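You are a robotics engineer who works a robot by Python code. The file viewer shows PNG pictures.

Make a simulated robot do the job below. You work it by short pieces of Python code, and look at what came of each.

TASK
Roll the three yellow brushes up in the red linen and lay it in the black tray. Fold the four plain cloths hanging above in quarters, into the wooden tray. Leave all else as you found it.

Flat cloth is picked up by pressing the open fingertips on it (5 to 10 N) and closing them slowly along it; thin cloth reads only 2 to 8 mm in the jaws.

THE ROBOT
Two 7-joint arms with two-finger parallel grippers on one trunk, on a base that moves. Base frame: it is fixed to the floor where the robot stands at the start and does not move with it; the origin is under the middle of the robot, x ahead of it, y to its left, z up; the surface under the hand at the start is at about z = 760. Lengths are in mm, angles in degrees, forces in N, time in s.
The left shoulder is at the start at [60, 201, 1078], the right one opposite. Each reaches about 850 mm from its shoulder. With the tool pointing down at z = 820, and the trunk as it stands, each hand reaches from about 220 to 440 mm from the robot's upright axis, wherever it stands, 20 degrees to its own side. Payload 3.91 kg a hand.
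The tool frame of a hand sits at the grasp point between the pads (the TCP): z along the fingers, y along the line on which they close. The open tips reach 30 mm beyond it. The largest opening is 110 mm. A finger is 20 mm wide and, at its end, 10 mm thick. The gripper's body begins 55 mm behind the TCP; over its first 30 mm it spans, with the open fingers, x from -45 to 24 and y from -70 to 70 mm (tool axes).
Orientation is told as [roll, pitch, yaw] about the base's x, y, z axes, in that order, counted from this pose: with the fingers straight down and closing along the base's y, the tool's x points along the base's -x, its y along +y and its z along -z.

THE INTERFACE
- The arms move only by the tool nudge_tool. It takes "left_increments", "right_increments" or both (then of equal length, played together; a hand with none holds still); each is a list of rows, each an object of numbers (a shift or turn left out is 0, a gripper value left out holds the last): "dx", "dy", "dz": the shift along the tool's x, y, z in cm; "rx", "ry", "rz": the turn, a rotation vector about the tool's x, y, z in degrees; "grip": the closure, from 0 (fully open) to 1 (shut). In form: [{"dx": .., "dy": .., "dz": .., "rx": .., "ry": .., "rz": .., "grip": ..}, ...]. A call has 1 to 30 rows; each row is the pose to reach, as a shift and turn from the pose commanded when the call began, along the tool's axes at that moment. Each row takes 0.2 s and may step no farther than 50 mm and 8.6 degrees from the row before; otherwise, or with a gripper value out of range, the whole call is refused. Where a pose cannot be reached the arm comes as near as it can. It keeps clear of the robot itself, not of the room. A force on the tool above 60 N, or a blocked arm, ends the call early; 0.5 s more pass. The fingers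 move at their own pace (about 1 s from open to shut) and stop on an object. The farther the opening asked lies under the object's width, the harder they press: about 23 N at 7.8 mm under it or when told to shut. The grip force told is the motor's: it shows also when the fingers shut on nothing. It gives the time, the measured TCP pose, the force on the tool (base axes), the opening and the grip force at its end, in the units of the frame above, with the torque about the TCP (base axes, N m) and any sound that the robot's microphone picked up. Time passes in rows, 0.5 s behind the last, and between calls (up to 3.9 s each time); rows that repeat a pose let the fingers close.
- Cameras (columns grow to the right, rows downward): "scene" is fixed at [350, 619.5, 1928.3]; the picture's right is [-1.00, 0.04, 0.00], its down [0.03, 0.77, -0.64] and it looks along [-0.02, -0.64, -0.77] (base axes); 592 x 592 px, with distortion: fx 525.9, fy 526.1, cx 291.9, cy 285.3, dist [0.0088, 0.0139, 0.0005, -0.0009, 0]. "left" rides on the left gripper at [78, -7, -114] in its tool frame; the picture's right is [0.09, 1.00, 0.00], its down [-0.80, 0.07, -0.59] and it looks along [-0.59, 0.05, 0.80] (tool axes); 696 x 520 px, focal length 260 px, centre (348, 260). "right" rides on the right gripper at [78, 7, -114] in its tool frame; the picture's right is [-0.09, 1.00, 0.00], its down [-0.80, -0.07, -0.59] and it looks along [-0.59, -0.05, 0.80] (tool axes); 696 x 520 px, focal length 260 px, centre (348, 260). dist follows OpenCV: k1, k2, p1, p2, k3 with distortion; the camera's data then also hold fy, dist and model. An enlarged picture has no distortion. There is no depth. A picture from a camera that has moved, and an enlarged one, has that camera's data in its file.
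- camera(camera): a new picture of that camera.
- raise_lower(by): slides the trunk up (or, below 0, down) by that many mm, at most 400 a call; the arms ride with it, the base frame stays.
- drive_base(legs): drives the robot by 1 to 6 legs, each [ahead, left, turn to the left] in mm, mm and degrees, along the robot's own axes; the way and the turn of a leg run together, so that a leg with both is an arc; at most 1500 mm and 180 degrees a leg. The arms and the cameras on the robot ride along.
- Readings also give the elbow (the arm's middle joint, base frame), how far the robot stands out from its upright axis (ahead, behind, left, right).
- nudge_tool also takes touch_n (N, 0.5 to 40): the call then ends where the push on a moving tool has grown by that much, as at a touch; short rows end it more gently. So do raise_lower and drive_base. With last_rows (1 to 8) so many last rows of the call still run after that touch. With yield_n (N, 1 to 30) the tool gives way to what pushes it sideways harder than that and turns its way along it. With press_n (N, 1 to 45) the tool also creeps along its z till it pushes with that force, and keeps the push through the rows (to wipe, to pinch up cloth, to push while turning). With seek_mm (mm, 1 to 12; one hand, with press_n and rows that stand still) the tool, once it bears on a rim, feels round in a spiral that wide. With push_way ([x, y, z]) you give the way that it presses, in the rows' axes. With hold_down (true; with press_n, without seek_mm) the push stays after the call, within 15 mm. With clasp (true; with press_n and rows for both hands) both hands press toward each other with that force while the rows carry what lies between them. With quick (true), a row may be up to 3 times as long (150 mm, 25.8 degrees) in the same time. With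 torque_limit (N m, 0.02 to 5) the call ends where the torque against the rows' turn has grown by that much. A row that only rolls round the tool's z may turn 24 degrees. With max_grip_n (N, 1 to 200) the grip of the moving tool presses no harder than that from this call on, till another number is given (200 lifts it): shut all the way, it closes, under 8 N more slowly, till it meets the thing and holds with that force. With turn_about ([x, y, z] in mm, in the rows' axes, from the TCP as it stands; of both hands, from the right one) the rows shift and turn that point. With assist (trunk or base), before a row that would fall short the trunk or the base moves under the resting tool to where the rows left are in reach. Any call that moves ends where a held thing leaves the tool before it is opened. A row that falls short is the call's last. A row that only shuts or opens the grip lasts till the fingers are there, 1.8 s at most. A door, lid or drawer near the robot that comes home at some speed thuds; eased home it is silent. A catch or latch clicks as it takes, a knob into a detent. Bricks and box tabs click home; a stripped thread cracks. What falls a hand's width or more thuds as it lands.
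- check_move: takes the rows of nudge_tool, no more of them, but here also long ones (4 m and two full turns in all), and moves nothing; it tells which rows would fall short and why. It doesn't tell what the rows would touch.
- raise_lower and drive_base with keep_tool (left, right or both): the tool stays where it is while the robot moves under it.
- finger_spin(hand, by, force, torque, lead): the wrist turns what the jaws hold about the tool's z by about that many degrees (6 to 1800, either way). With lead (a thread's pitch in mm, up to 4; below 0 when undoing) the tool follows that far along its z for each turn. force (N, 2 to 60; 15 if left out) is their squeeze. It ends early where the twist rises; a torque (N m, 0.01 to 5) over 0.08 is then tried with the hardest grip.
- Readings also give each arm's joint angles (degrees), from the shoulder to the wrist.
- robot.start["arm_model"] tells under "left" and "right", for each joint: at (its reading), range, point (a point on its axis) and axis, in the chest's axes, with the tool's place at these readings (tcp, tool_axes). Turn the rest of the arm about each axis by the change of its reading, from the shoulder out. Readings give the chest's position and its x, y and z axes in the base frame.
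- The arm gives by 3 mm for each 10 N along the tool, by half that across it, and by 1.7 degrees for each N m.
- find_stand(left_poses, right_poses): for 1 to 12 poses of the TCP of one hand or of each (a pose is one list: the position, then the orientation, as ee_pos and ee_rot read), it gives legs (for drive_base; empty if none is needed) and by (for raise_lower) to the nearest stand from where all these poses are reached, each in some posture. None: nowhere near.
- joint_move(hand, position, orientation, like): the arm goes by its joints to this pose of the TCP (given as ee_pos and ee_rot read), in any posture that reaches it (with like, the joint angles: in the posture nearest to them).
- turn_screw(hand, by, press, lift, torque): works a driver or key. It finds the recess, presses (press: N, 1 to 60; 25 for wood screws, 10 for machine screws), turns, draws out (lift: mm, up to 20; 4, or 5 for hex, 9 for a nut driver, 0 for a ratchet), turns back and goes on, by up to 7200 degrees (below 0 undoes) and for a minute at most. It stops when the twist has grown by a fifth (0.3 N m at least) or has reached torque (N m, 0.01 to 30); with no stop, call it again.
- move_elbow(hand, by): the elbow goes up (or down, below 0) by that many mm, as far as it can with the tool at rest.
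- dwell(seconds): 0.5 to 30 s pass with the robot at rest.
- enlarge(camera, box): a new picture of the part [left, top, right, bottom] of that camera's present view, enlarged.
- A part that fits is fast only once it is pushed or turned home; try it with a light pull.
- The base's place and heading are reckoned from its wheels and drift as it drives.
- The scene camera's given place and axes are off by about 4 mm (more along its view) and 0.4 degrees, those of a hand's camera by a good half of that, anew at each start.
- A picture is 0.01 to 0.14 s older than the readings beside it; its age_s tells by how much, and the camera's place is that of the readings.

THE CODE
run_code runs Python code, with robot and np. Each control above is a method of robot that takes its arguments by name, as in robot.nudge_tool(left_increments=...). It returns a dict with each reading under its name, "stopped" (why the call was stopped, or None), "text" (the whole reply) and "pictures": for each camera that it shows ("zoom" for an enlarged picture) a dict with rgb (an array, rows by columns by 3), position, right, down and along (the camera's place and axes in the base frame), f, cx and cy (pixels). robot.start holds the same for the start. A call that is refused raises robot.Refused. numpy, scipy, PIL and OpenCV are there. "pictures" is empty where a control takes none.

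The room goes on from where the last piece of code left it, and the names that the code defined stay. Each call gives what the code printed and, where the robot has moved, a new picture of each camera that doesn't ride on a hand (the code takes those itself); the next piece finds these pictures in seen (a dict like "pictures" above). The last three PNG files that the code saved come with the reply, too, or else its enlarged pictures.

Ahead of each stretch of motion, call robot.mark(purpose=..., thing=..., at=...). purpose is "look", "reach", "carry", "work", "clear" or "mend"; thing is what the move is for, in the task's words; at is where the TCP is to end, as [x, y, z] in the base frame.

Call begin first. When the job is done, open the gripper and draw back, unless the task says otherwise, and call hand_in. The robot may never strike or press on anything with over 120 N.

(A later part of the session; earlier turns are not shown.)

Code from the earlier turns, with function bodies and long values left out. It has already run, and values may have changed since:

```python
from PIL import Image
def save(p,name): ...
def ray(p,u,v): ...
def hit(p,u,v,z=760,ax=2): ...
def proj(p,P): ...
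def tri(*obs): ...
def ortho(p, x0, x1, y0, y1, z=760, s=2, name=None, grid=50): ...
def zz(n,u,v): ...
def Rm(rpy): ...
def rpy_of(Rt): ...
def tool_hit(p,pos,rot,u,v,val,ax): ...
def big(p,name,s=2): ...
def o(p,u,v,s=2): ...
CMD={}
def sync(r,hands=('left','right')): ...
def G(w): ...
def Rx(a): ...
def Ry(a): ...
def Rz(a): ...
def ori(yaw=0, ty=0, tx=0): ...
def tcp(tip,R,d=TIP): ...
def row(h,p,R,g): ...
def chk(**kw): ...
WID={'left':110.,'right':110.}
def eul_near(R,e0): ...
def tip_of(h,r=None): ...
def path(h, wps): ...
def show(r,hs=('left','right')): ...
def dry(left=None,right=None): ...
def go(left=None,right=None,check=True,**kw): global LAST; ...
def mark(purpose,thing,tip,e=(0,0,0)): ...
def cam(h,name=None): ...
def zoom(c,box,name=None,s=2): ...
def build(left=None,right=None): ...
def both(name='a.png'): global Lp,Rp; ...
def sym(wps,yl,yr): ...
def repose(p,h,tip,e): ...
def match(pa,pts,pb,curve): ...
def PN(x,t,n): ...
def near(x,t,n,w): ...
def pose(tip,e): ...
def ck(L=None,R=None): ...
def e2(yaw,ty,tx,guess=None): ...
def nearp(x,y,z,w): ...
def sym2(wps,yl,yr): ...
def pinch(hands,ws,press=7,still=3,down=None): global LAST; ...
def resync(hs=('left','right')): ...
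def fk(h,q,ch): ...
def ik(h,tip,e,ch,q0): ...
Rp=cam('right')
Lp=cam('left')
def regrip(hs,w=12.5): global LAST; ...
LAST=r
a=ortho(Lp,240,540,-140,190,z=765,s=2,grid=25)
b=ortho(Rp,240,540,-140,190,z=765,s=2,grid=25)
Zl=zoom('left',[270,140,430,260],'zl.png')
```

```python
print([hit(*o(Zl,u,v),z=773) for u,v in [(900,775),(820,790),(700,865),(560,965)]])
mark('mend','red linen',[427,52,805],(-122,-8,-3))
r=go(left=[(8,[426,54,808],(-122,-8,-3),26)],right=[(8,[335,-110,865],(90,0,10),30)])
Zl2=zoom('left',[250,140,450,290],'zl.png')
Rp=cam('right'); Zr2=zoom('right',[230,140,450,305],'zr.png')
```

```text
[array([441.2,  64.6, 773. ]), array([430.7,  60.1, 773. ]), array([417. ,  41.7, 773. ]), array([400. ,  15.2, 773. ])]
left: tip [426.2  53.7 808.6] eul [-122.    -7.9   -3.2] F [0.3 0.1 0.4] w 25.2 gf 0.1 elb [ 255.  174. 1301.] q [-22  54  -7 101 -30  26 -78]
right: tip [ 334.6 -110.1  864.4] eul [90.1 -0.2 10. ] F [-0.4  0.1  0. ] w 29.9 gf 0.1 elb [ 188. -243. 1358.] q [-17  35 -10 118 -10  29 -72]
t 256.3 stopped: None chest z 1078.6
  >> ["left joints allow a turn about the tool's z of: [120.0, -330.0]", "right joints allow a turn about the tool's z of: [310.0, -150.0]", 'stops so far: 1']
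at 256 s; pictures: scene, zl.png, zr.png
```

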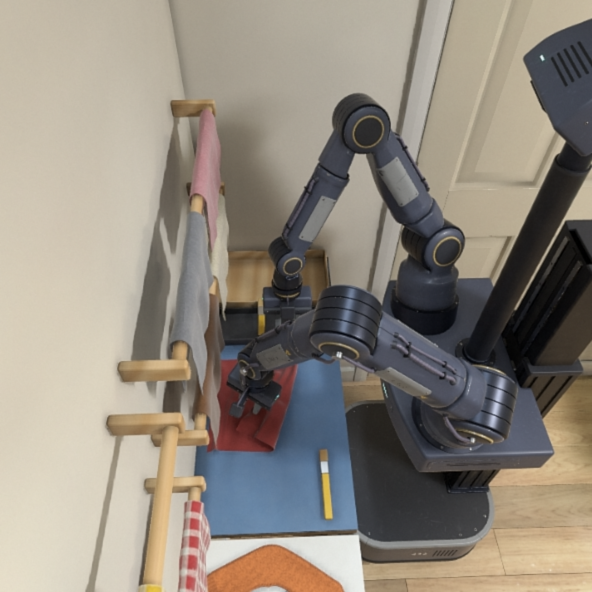

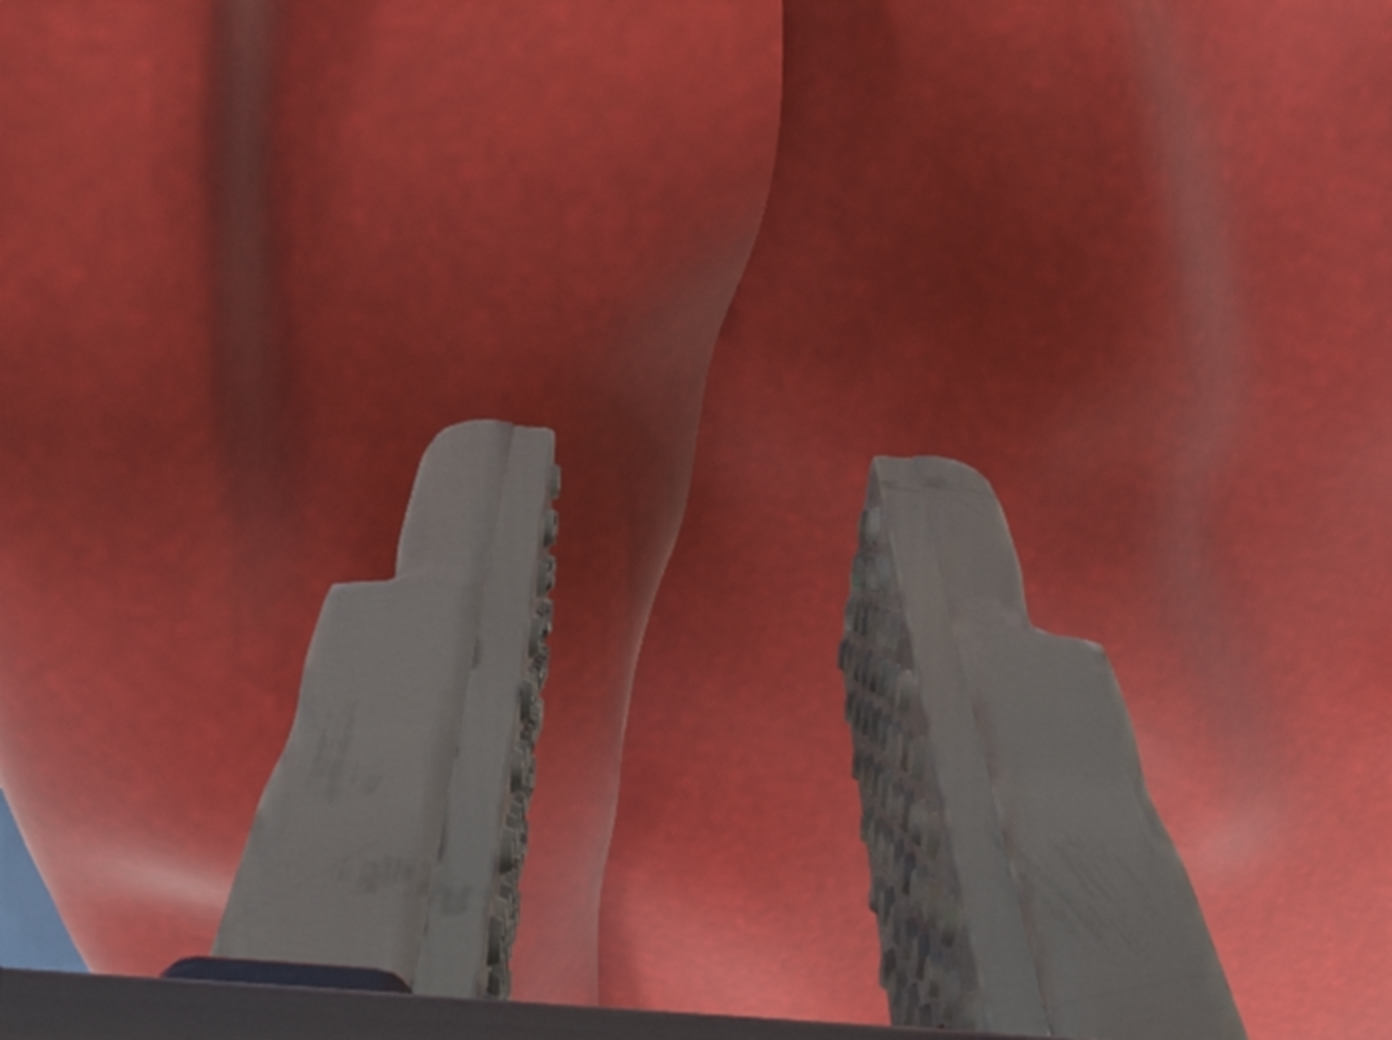

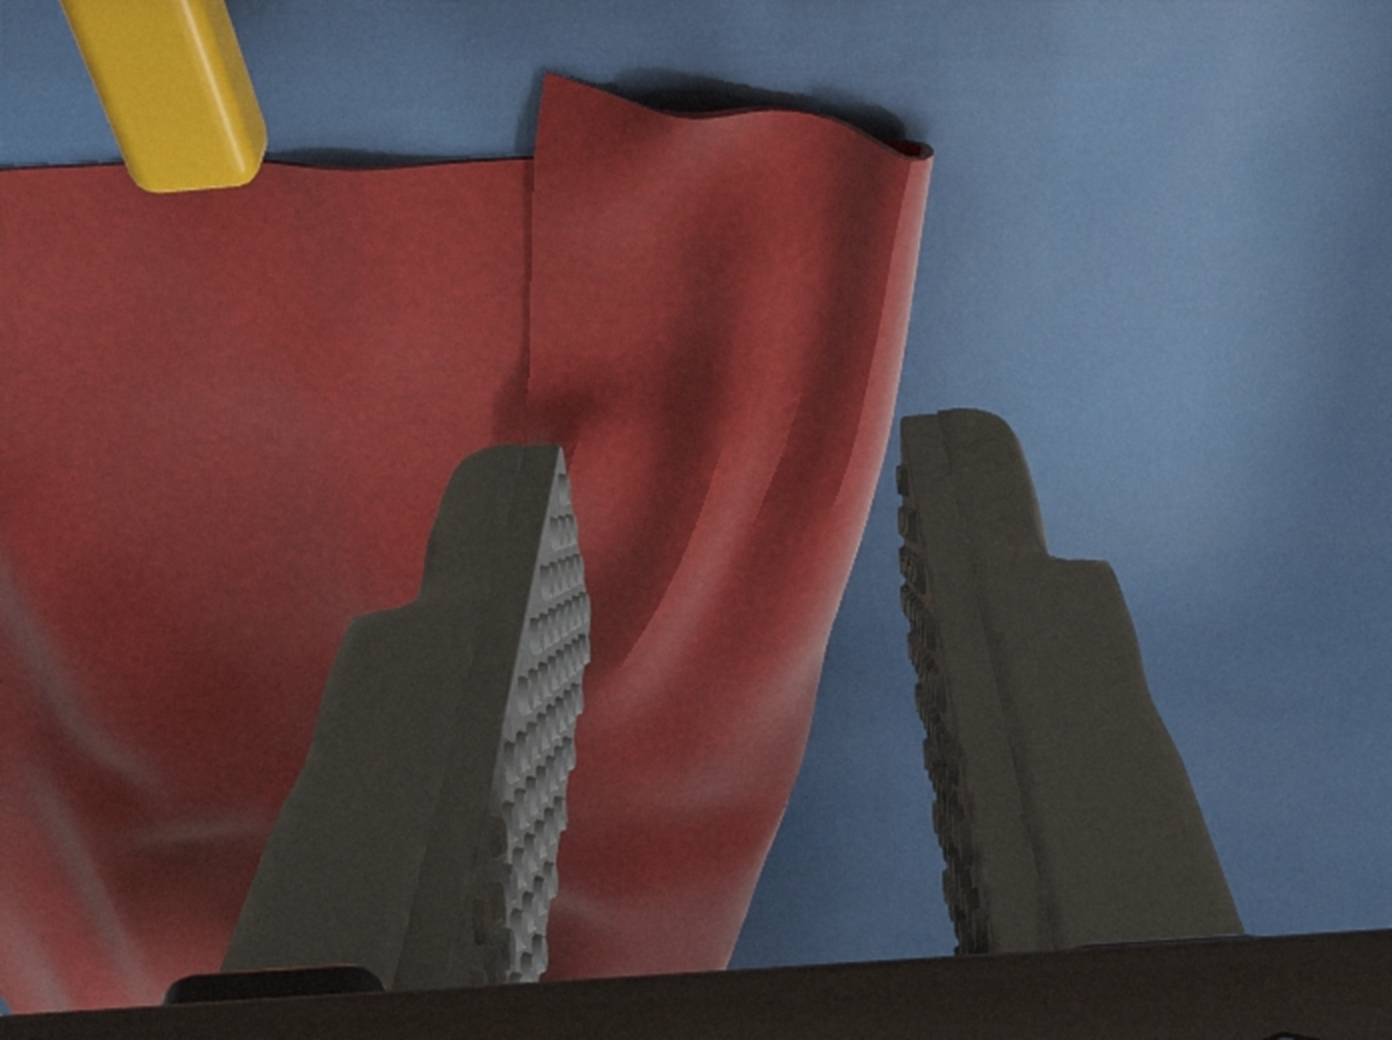

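```python
for z in (768,773,778):
    print(z,'old',[hit(*o(Zl,u,v),z=z)[:2] for u,v in [(900,775),(820,790),(700,865),(560,965)]])
    print(z,'new',[hit(*o(Zl2,u,v),z=z)[:2] for u,v in [(770,180),(715,345),(690,480),(670,550),(630,680),(603,860)]])
```

```text
768 old [array([443.2,  59.1]), array([432.5,  54.5]), array([418.4,  35.7]), array([401. ,   8.5])]
768 new [array([450. ,  66.8]), array([437.4,  54.2]), array([428.1,  41.7]), array([422.2,  35.1]), array([410.3,  22.4]), array([394.9,   0.7])]
773 old [array([441.2,  64.6]), array([430.7,  60.1]), array([417. ,  41.7]), array([400. ,  15.2])]
773 new [array([449.7,  68.6]), array([437.5,  56.2]), array([428.4,  44.1]), array([422.7,  37.7]), array([411.1,  25.3]), array([396.2,   4.2])]
778 old [array([439.2,  70.1]), array([429. ,  65.7]), array([415.6,  47.7]), array([399. ,  21.8])]
778 new [array([449.5,  70.3]), array([437.6,  58.3]), array([428.8,  46.5]), array([423.2,  40.3]), array([412. ,  28.2]), array([397.4,   7.8])]
at 256 s; pictures: none, as the robot has not moved
```

```python
mark('mend','red linen',[421,43,763],(-127,-2,0))
r=go(left=[(3,[422,44,780],(-127,-4,-1),26),(3,[421,43,763],(-127,-2,0),None)],touch_n=2.5)
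Zl2=zoom('left',[270,160,430,280],'zl.png')
```

```text
left: tip [421.9  43.2 775.5] eul [-126.9   -3.3   -0.6] F [ 0.2 -0.4  1.8] w 25.2 gf 0.0 elb [ 277.  161. 1271.] q [-20  60  -5  95 -31  31 -82]
t 258.6 stopped: stopped in row 5 (left hand): the force on the tool changed by as much as was asked; the commanded pose now lies on the row's line, as far along as the tool got chest z 1078.5
  >> ["left joints allow a turn about the tool's z of: [110.0, -330.0]", 'stops so far: 1', "stopped in row 5 (left hand): the force on the tool changed by as much as was asked; the commanded pose now lies on the row's line, as far along as the tool got"]
at 259 s; pictures: scene, zl.png
```

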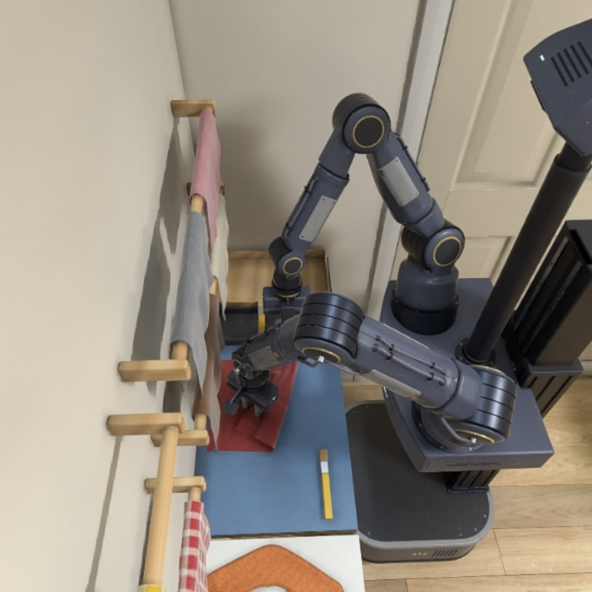

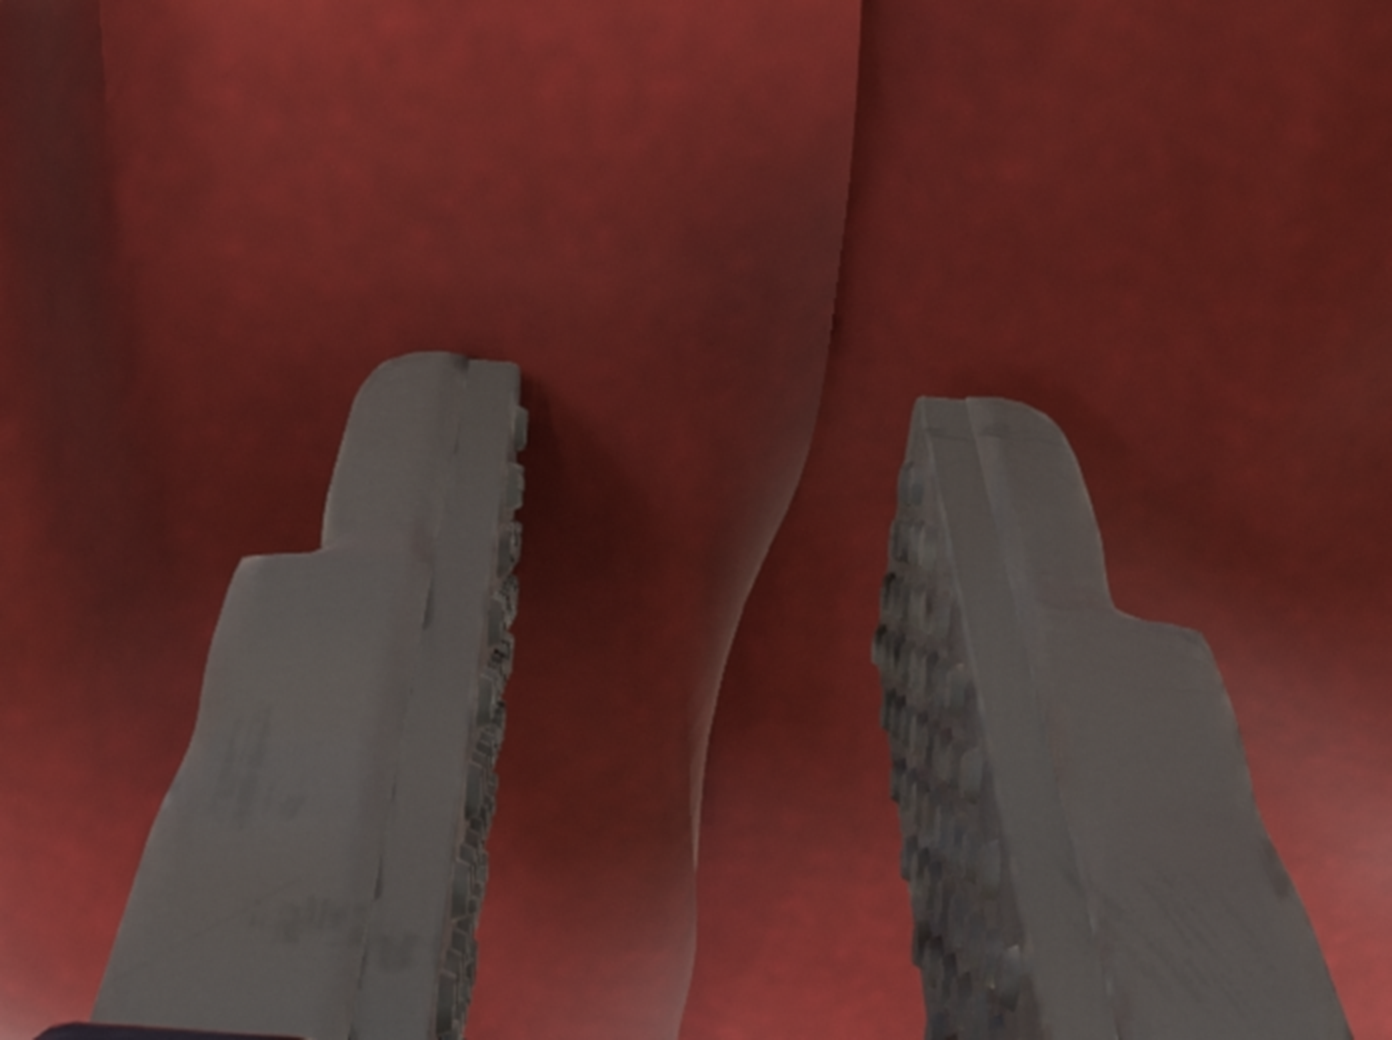

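```python
mark('mend','red linen',[402,33,776],(-34,0,-3))
r=go(left=[(1,[421,43,786],None,None),(11,[402,33,786],(-34,0,-3),26),(2,[402,33,777],None,None)])
r=pinch(['left'],[21,16,11,6,0],press=4,still=3)
Zl2=zoom('left',[230,120,470,300],'zl.png')
```

```text
left: tip [401.2  32.9 776.6] eul [-34.2   0.4  -3. ] F [0.2 0.  0.4] w 25.2 gf 0.0 elb [ 256.  108. 1282.] q [-31  62 -20  97   3  29 -16]
t 263.7 stopped: None chest z 1078.6
  >> ["left joints allow a turn about the tool's z of: [200.0, -230.0]", 'stops so far: 1']
left: tip [401.5  33.5 774.5] eul [-34.1   0.4  -3. ] F [0.2 0.9 4.5] w 0.0 gf 16.0 elb [ 258.  108. 1280.] q [-31  62 -20  96   3  29 -16]
t 266.7 stopped: None chest z 1078.6
  >> ['left_mean force: [0.28, 0.46, 3.33]', 'right_mean force: [-0.35, 0.18, -0.12]', "left joints allow a turn about the tool's z of: [200.0, -230.0]", 'stops so far: 1']
at 267 s; pictures: scene, zl.png
```

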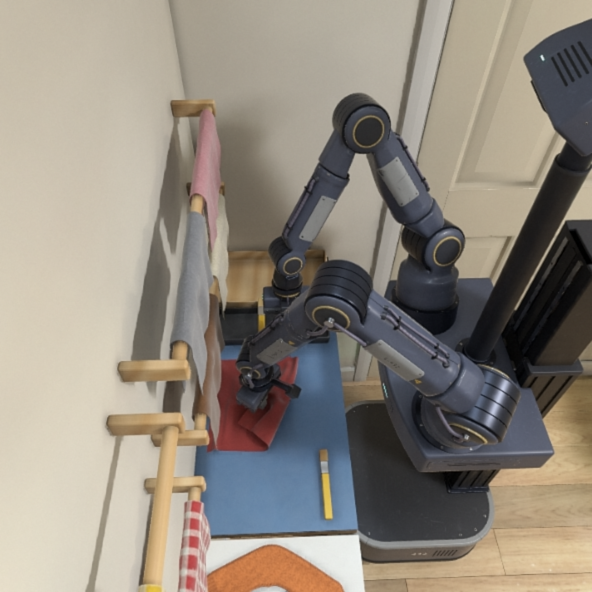

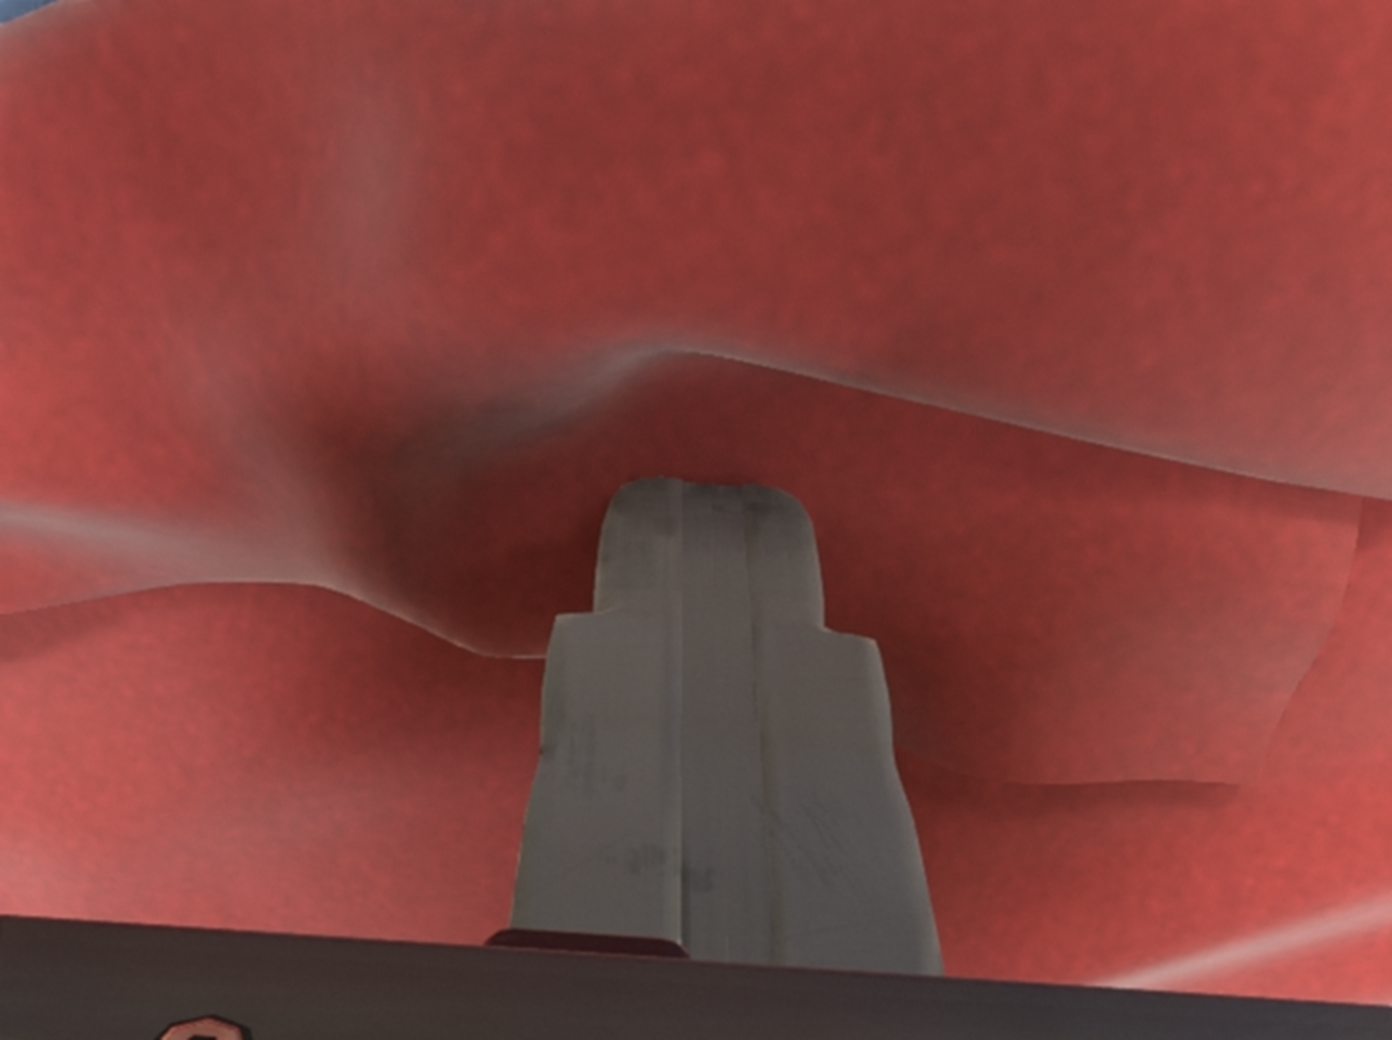

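```python
for z in (775,782): print(z,[hit(*o(Zl2,u,v),z=z)[:2] for u,v in [(680,352),(900,395),(1150,455),(1380,495)]])
CMD['left'][2]=1.0
mark('mend','red linen',[400,90,830],(-110,-3,-8))
r=go(left=[(2,[401,34,795],None,None),(10,[400,100,835],(-112,-3,-10),26)]); resync(('left',))
Lp=cam('left')
Zl3=zoom('left',[210,90,490,300],'zl.png')
Z=zoom('scene',[200,340,320,460],'z.png')
```

```text
775 [array([377.8,  45.9]), array([391.7,  62.8]), array([409.,  82.]), array([423.7, 100.8])]
782 [array([375.7,  47.5]), array([388.9,  63.6]), array([405.3,  81.9]), array([419.3,  99.6])]
left: tip [399.8 100.3 835.2] eul [-112.    -3.   -10.3] F [ 0.1 -0.5  0.3] w 26.2 gf 0.1 elb [ 237.  262. 1314.] q [ -5  44   3 107 -25  29 -83]
t 270.7 stopped: None chest z 1078.6
  >> ["left joints allow a turn about the tool's z of: [120.0, -330.0]", 'stops so far: 1']
at 271 s; pictures: scene, zl.png, z.png
```

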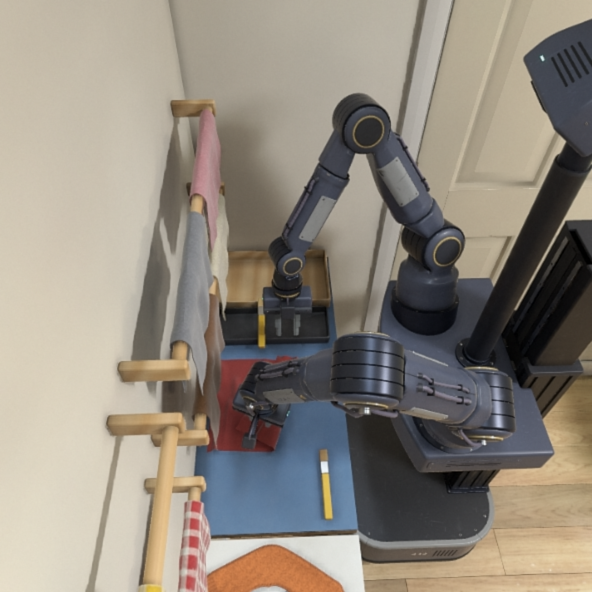

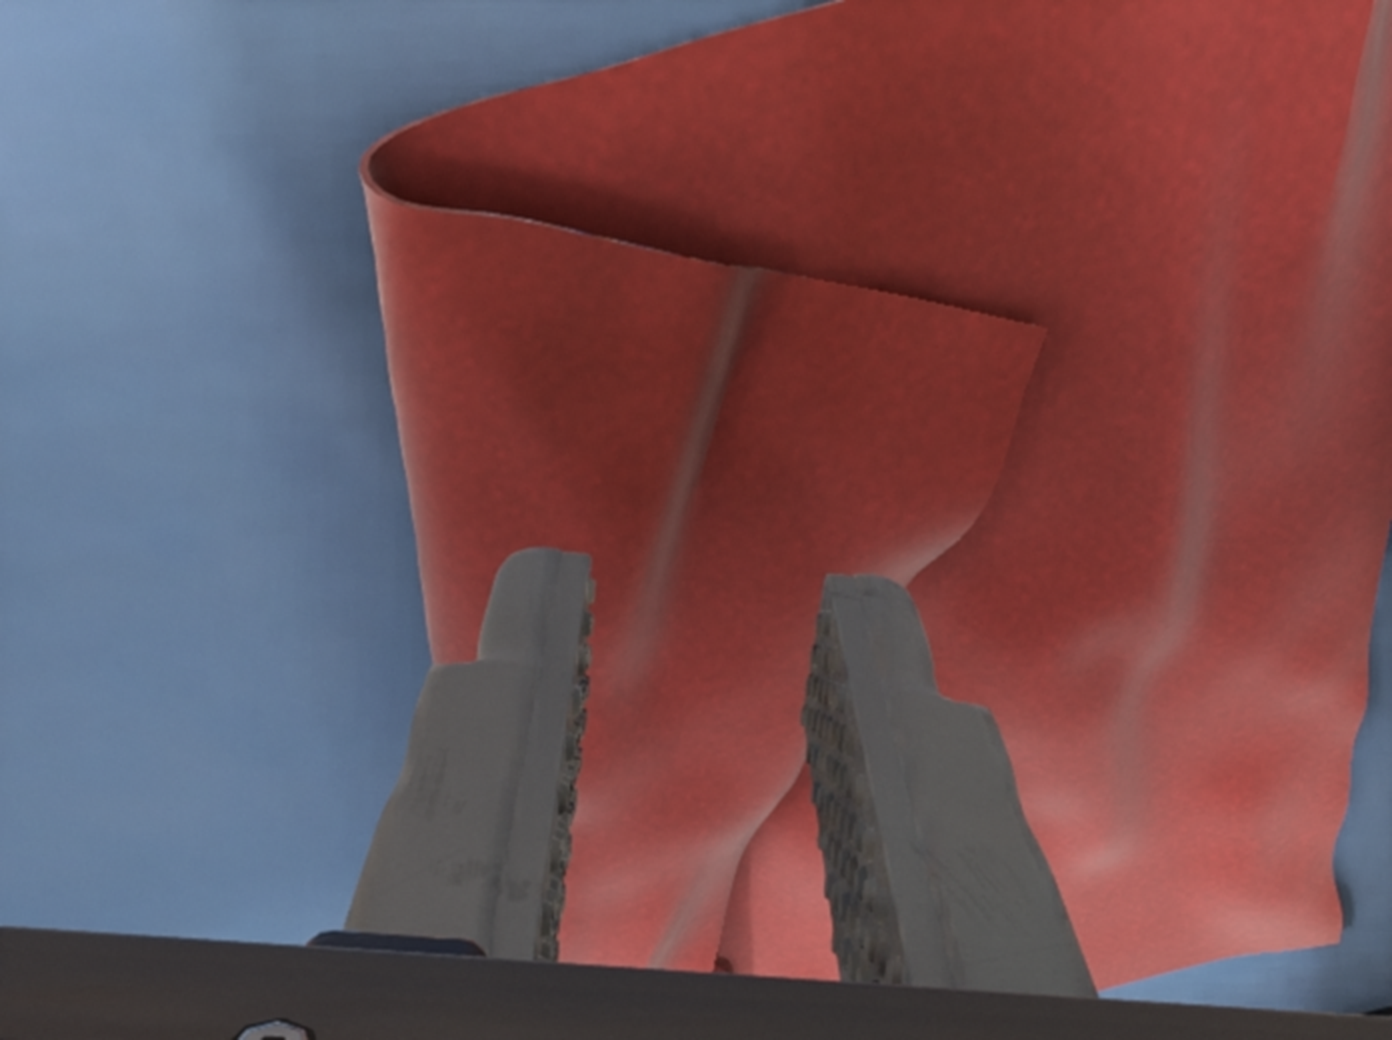

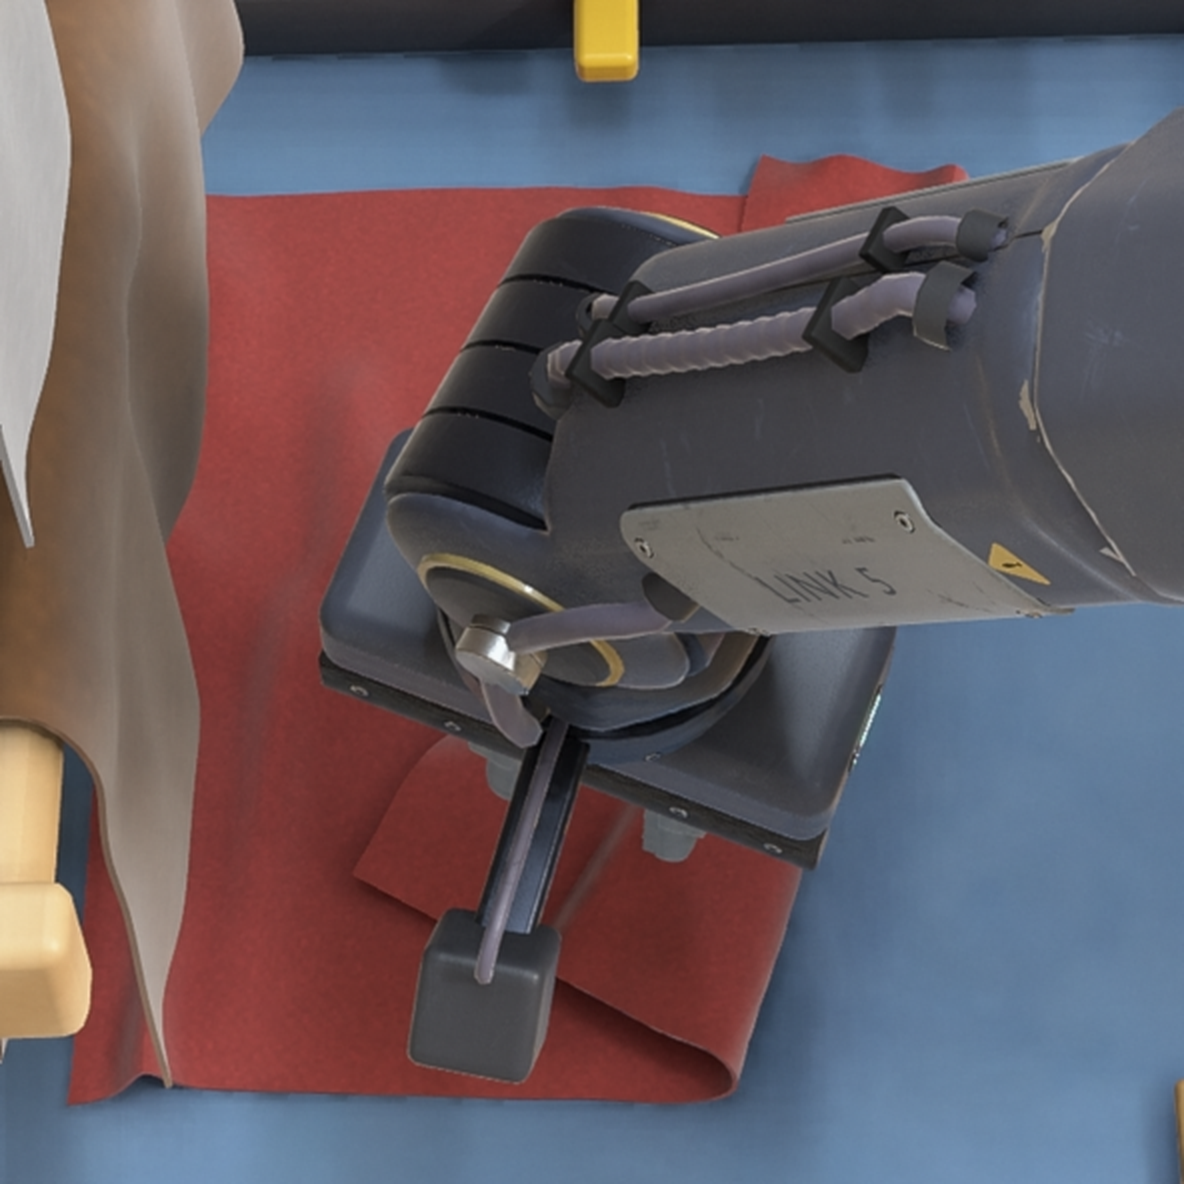

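```python
mark('mend','red linen',[520,110,768],(0,-32,0))
Lw=[(8,[440,125,830],(-45,-20,-5),28),(7,[510,111,800],(0,-32,0),None),(3,[520,110,770],None,None)]
Rw=[(8,[430,-80,850],(40,-18,4),28),(7,[510,-67,800],(0,-32,0),None),(3,[520,-66,770],None,None)]
r=go(left=Lw,right=Rw)
both('a.png')
```

```text
left: tip [519.6 110.1 770. ] eul [ -0.5 -32.1  -0.1] F [ 0.1 -0.2  0.3] w 26.2 gf 0.1 elb [ 275.  115. 1259.] q [-27  65 -27 101  20 -10  -5]
right: tip [520.1 -65.5 770.2] eul [  0.2 -32.2   0.2] F [-0.2  0.7 -0.1] w 26.9 gf 0.1 elb [ 258.  -68. 1252.] q [-36  70 -30  98  26  -7  -2]
t 275.7 stopped: None chest z 1078.6
  >> ["left joints allow a turn about the tool's z of: [110.0, -300.0]", "right joints allow a turn about the tool's z of: [290.0, -190.0]", 'stops so far: 1']
at 276 s; pictures: scene, a.png
```

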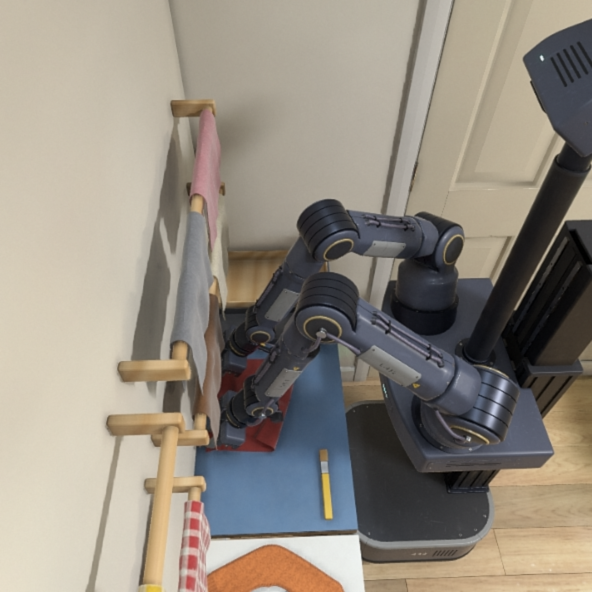

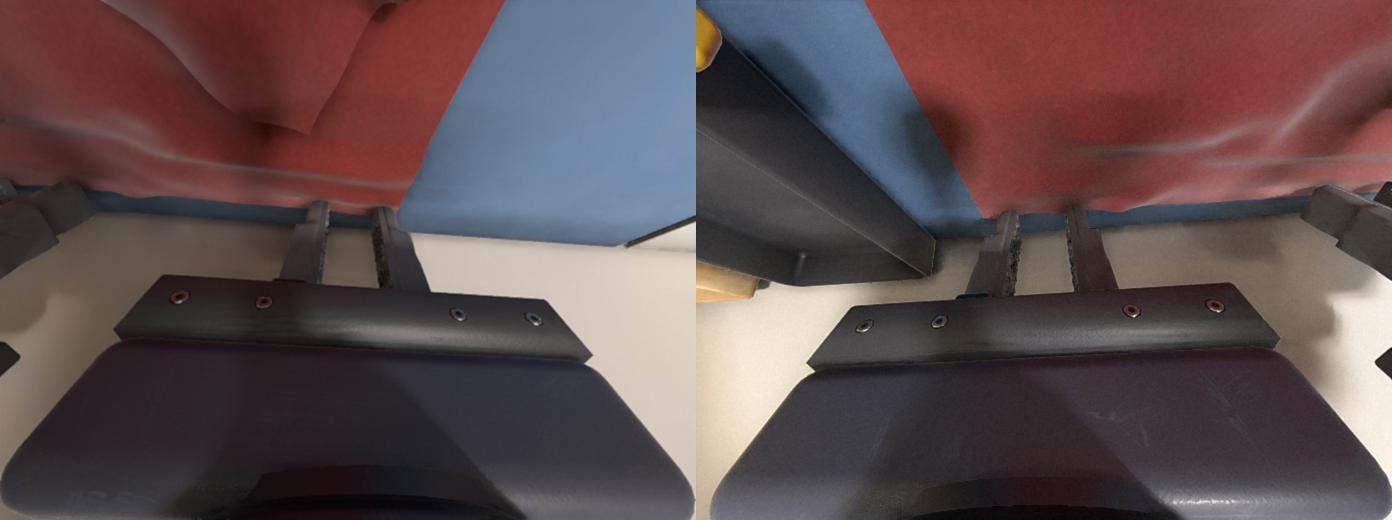

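```python
def pinch2(spec,ws,press=7,still=3,**kw):
    # spec: hand -> unit vector along which the hand shifts by half of the closure (or zeros)
    global LAST
    rows={}
    for h,u in spec.items():
        p,R,g=CMD[h]; w0=WID[h]
        rows[h+'_increments']=[row(h,p+np.array(u,float)*(w0-max(w,2))/2,R,G(w)) for w in [w0]*still+list(ws)]
    r=robot.nudge_tool(**rows,press_n=press,**kw); LAST=r
    for h in spec:
        WID[h]=ws[-1]; sync(r,(h,)); CMD[h][2]=G(ws[-1])
        CMD[h][0]=CMD[h][0]+CMD[h][1][:,2]*0.3*float(np.clip(-np.dot(r[h+'_wrist_force'],CMD[h][1][:,2]),0,15))
    show(r,tuple(spec)); return r
r=pinch2({'left':[0,-1,0],'right':[0,1,0]},[24,20,16,12,8,4,0,0,0],press=7,still=4)
both('a.png')
```

```text
left: tip [524.9  98.1 766.8] eul [  0.2 -32.7   0.2] F [0.5 2.2 8.8] w 2.0 gf 13.0 elb [ 275.  101. 1252.] q [-29  68 -28  99  22 -10  -4]
right: tip [524.5 -53.3 767.2] eul [ -0.1 -32.6  -0.1] F [-0.5 -1.5  8.3] w 2.4 gf 7.7 elb [ 255.  -53. 1244.] q [-38  72 -32  96  27  -6  -1]
t 278.5 stopped: None chest z 1078.6
  >> ['left_mean force: [0.45, 2.16, 8.64]', 'right_mean force: [-0.42, -1.58, 8.18]', "left joints allow a turn about the tool's z of: [70.0, -300.0]", "right joints allow a turn about the tool's z of: [290.0, -160.0]", 'stops so far: 1']
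at 279 s; pictures: scene, a.png
```

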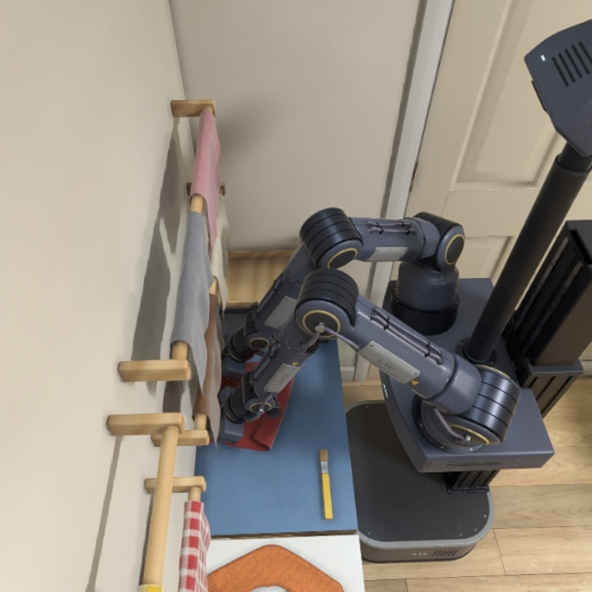

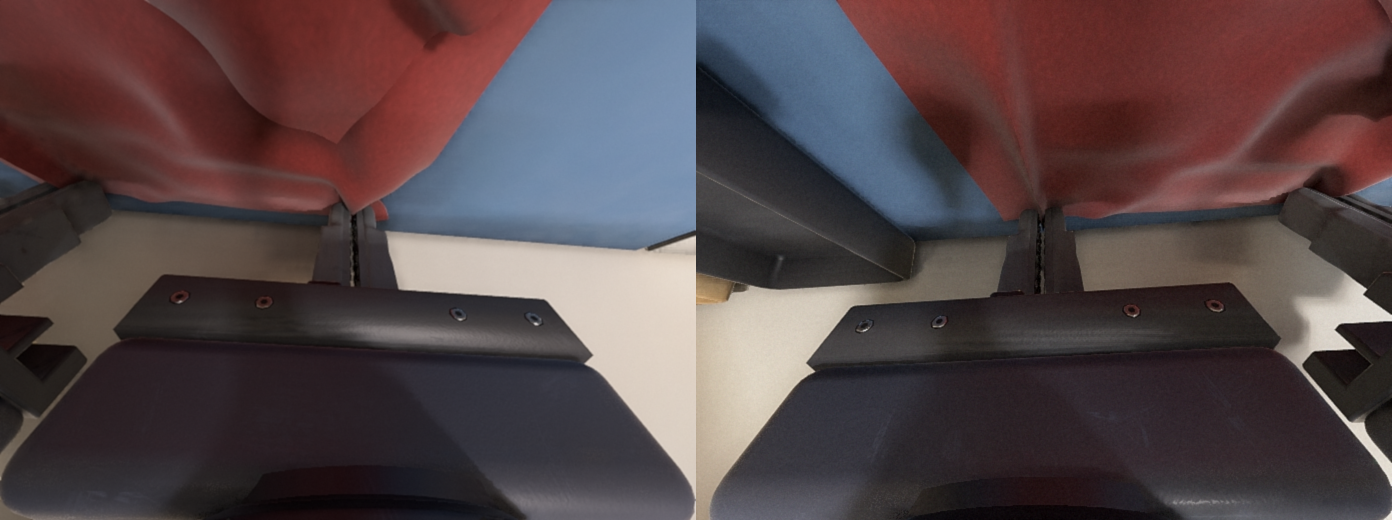

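```python
mark('mend','red linen',[505,280,785],(0,-32,-8))
Lw=[(2,[520,100,780],e2(0,-32,-3),None),(14,[505,283,785],e2(0,-32,-10),None)]
Rw=[(2,[520,-51,780],e2(0,-32,3),None),(14,[505,132,785],e2(0,-32,18),None)]
r=go(left=Lw,right=Rw); resync()
both('a.png')
Z=zoom('scene',[190,380,360,550],'z.png')
```

```text
left: tip [504.1 281.  783.2] eul [ -6.4 -31.  -11.6] F [ 0.  -0.2  0.1] w 2.0 gf 12.9 elb [ 232.  378. 1251.] q [ 25  49   6 102 -14  -3 -17]
right: tip [503.4 133.  784.3] eul [ 10.9 -29.6  20.8] F [ 0.   0.5 -0.1] w 2.4 gf 7.6 elb [ 248.   -36.  1240.1] q [-41  74 -17  86  27  -4   2]
t 282.7 stopped: None chest z 1078.6
  >> ["left joints allow a turn about the tool's z of: [250.0, -330.0]", "right joints allow a turn about the tool's z of: [280.0, -310.0]", 'stops so far: 1']
at 283 s; pictures: scene, a.png, z.png
```

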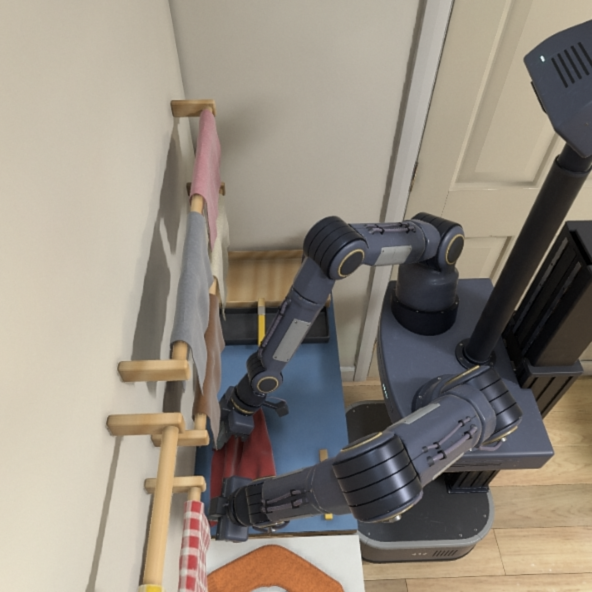

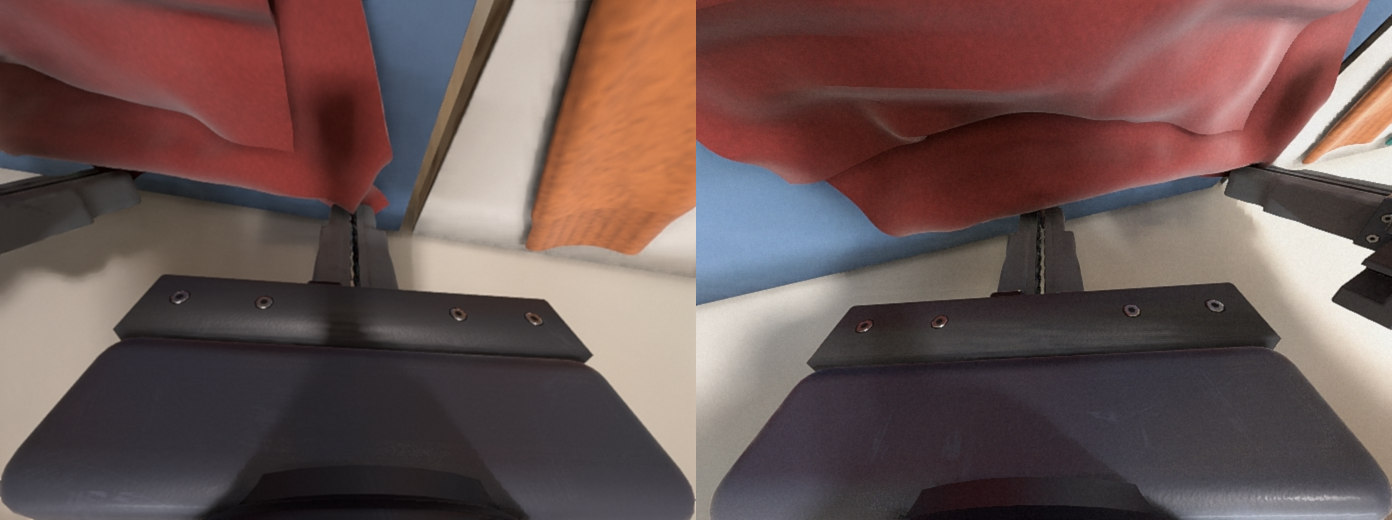

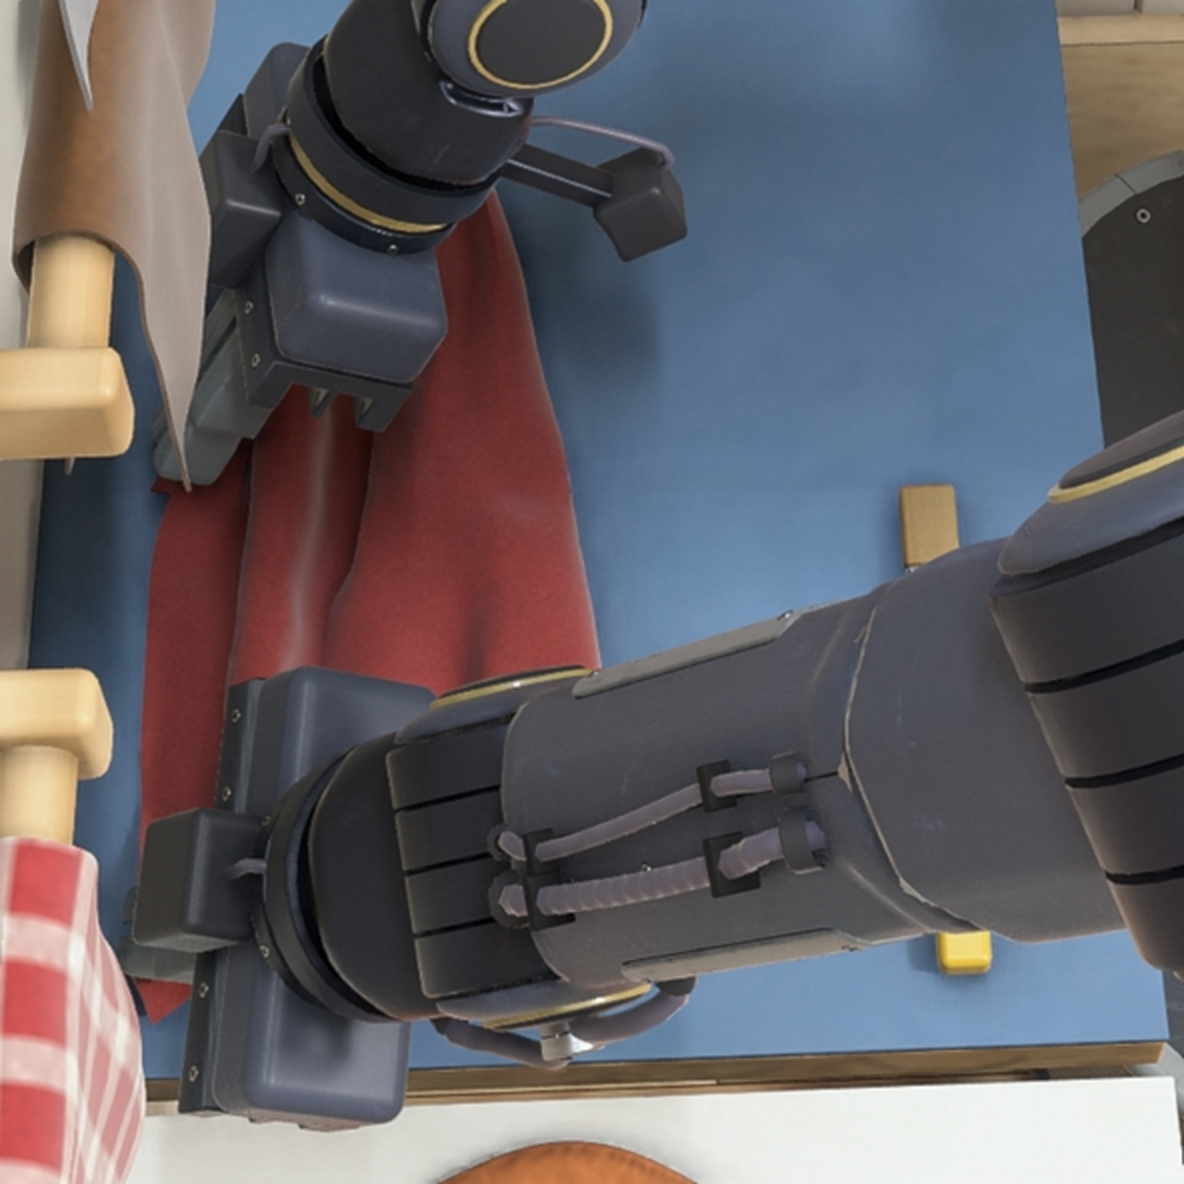

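```python
mark('mend','red linen',[400,285,985],(0,-32,-8))
Lw=[(5,[465,285,860],None,None),(8,[405,288,985],None,None)]
Rw=[(5,[465,137,860],None,None),(8,[405,140,985],None,None)]
r=go(left=Lw,right=Rw)
both('a.png')
Z=zoom('scene',[190,380,360,550],'z.png')
```

```text
left: tip [405.4 289.3 985.4] eul [ -6.2 -31.  -11.9] F [ 0.3 -0.3 -0.3] w 2.0 gf 12.4 elb [  43.  342. 1383.] q [ 36   9  20 120  -4  20 -22]
right: tip [403.9 138.8 984.4] eul [ 10.7 -29.6  20.7] F [-0.3  0.6 -0.4] w 2.4 gf 8.1 elb [  69.  -46. 1371.] q [-75  49 -41 104  30  16  13]
t 285.9 stopped: None chest z 1078.5
  >> ["left joints allow a turn about the tool's z of: [210.0, -260.0]", "right joints allow a turn about the tool's z of: [190.0, -270.0]", 'stops so far: 1']
at 287 s; pictures: scene, a.png, z.png
```

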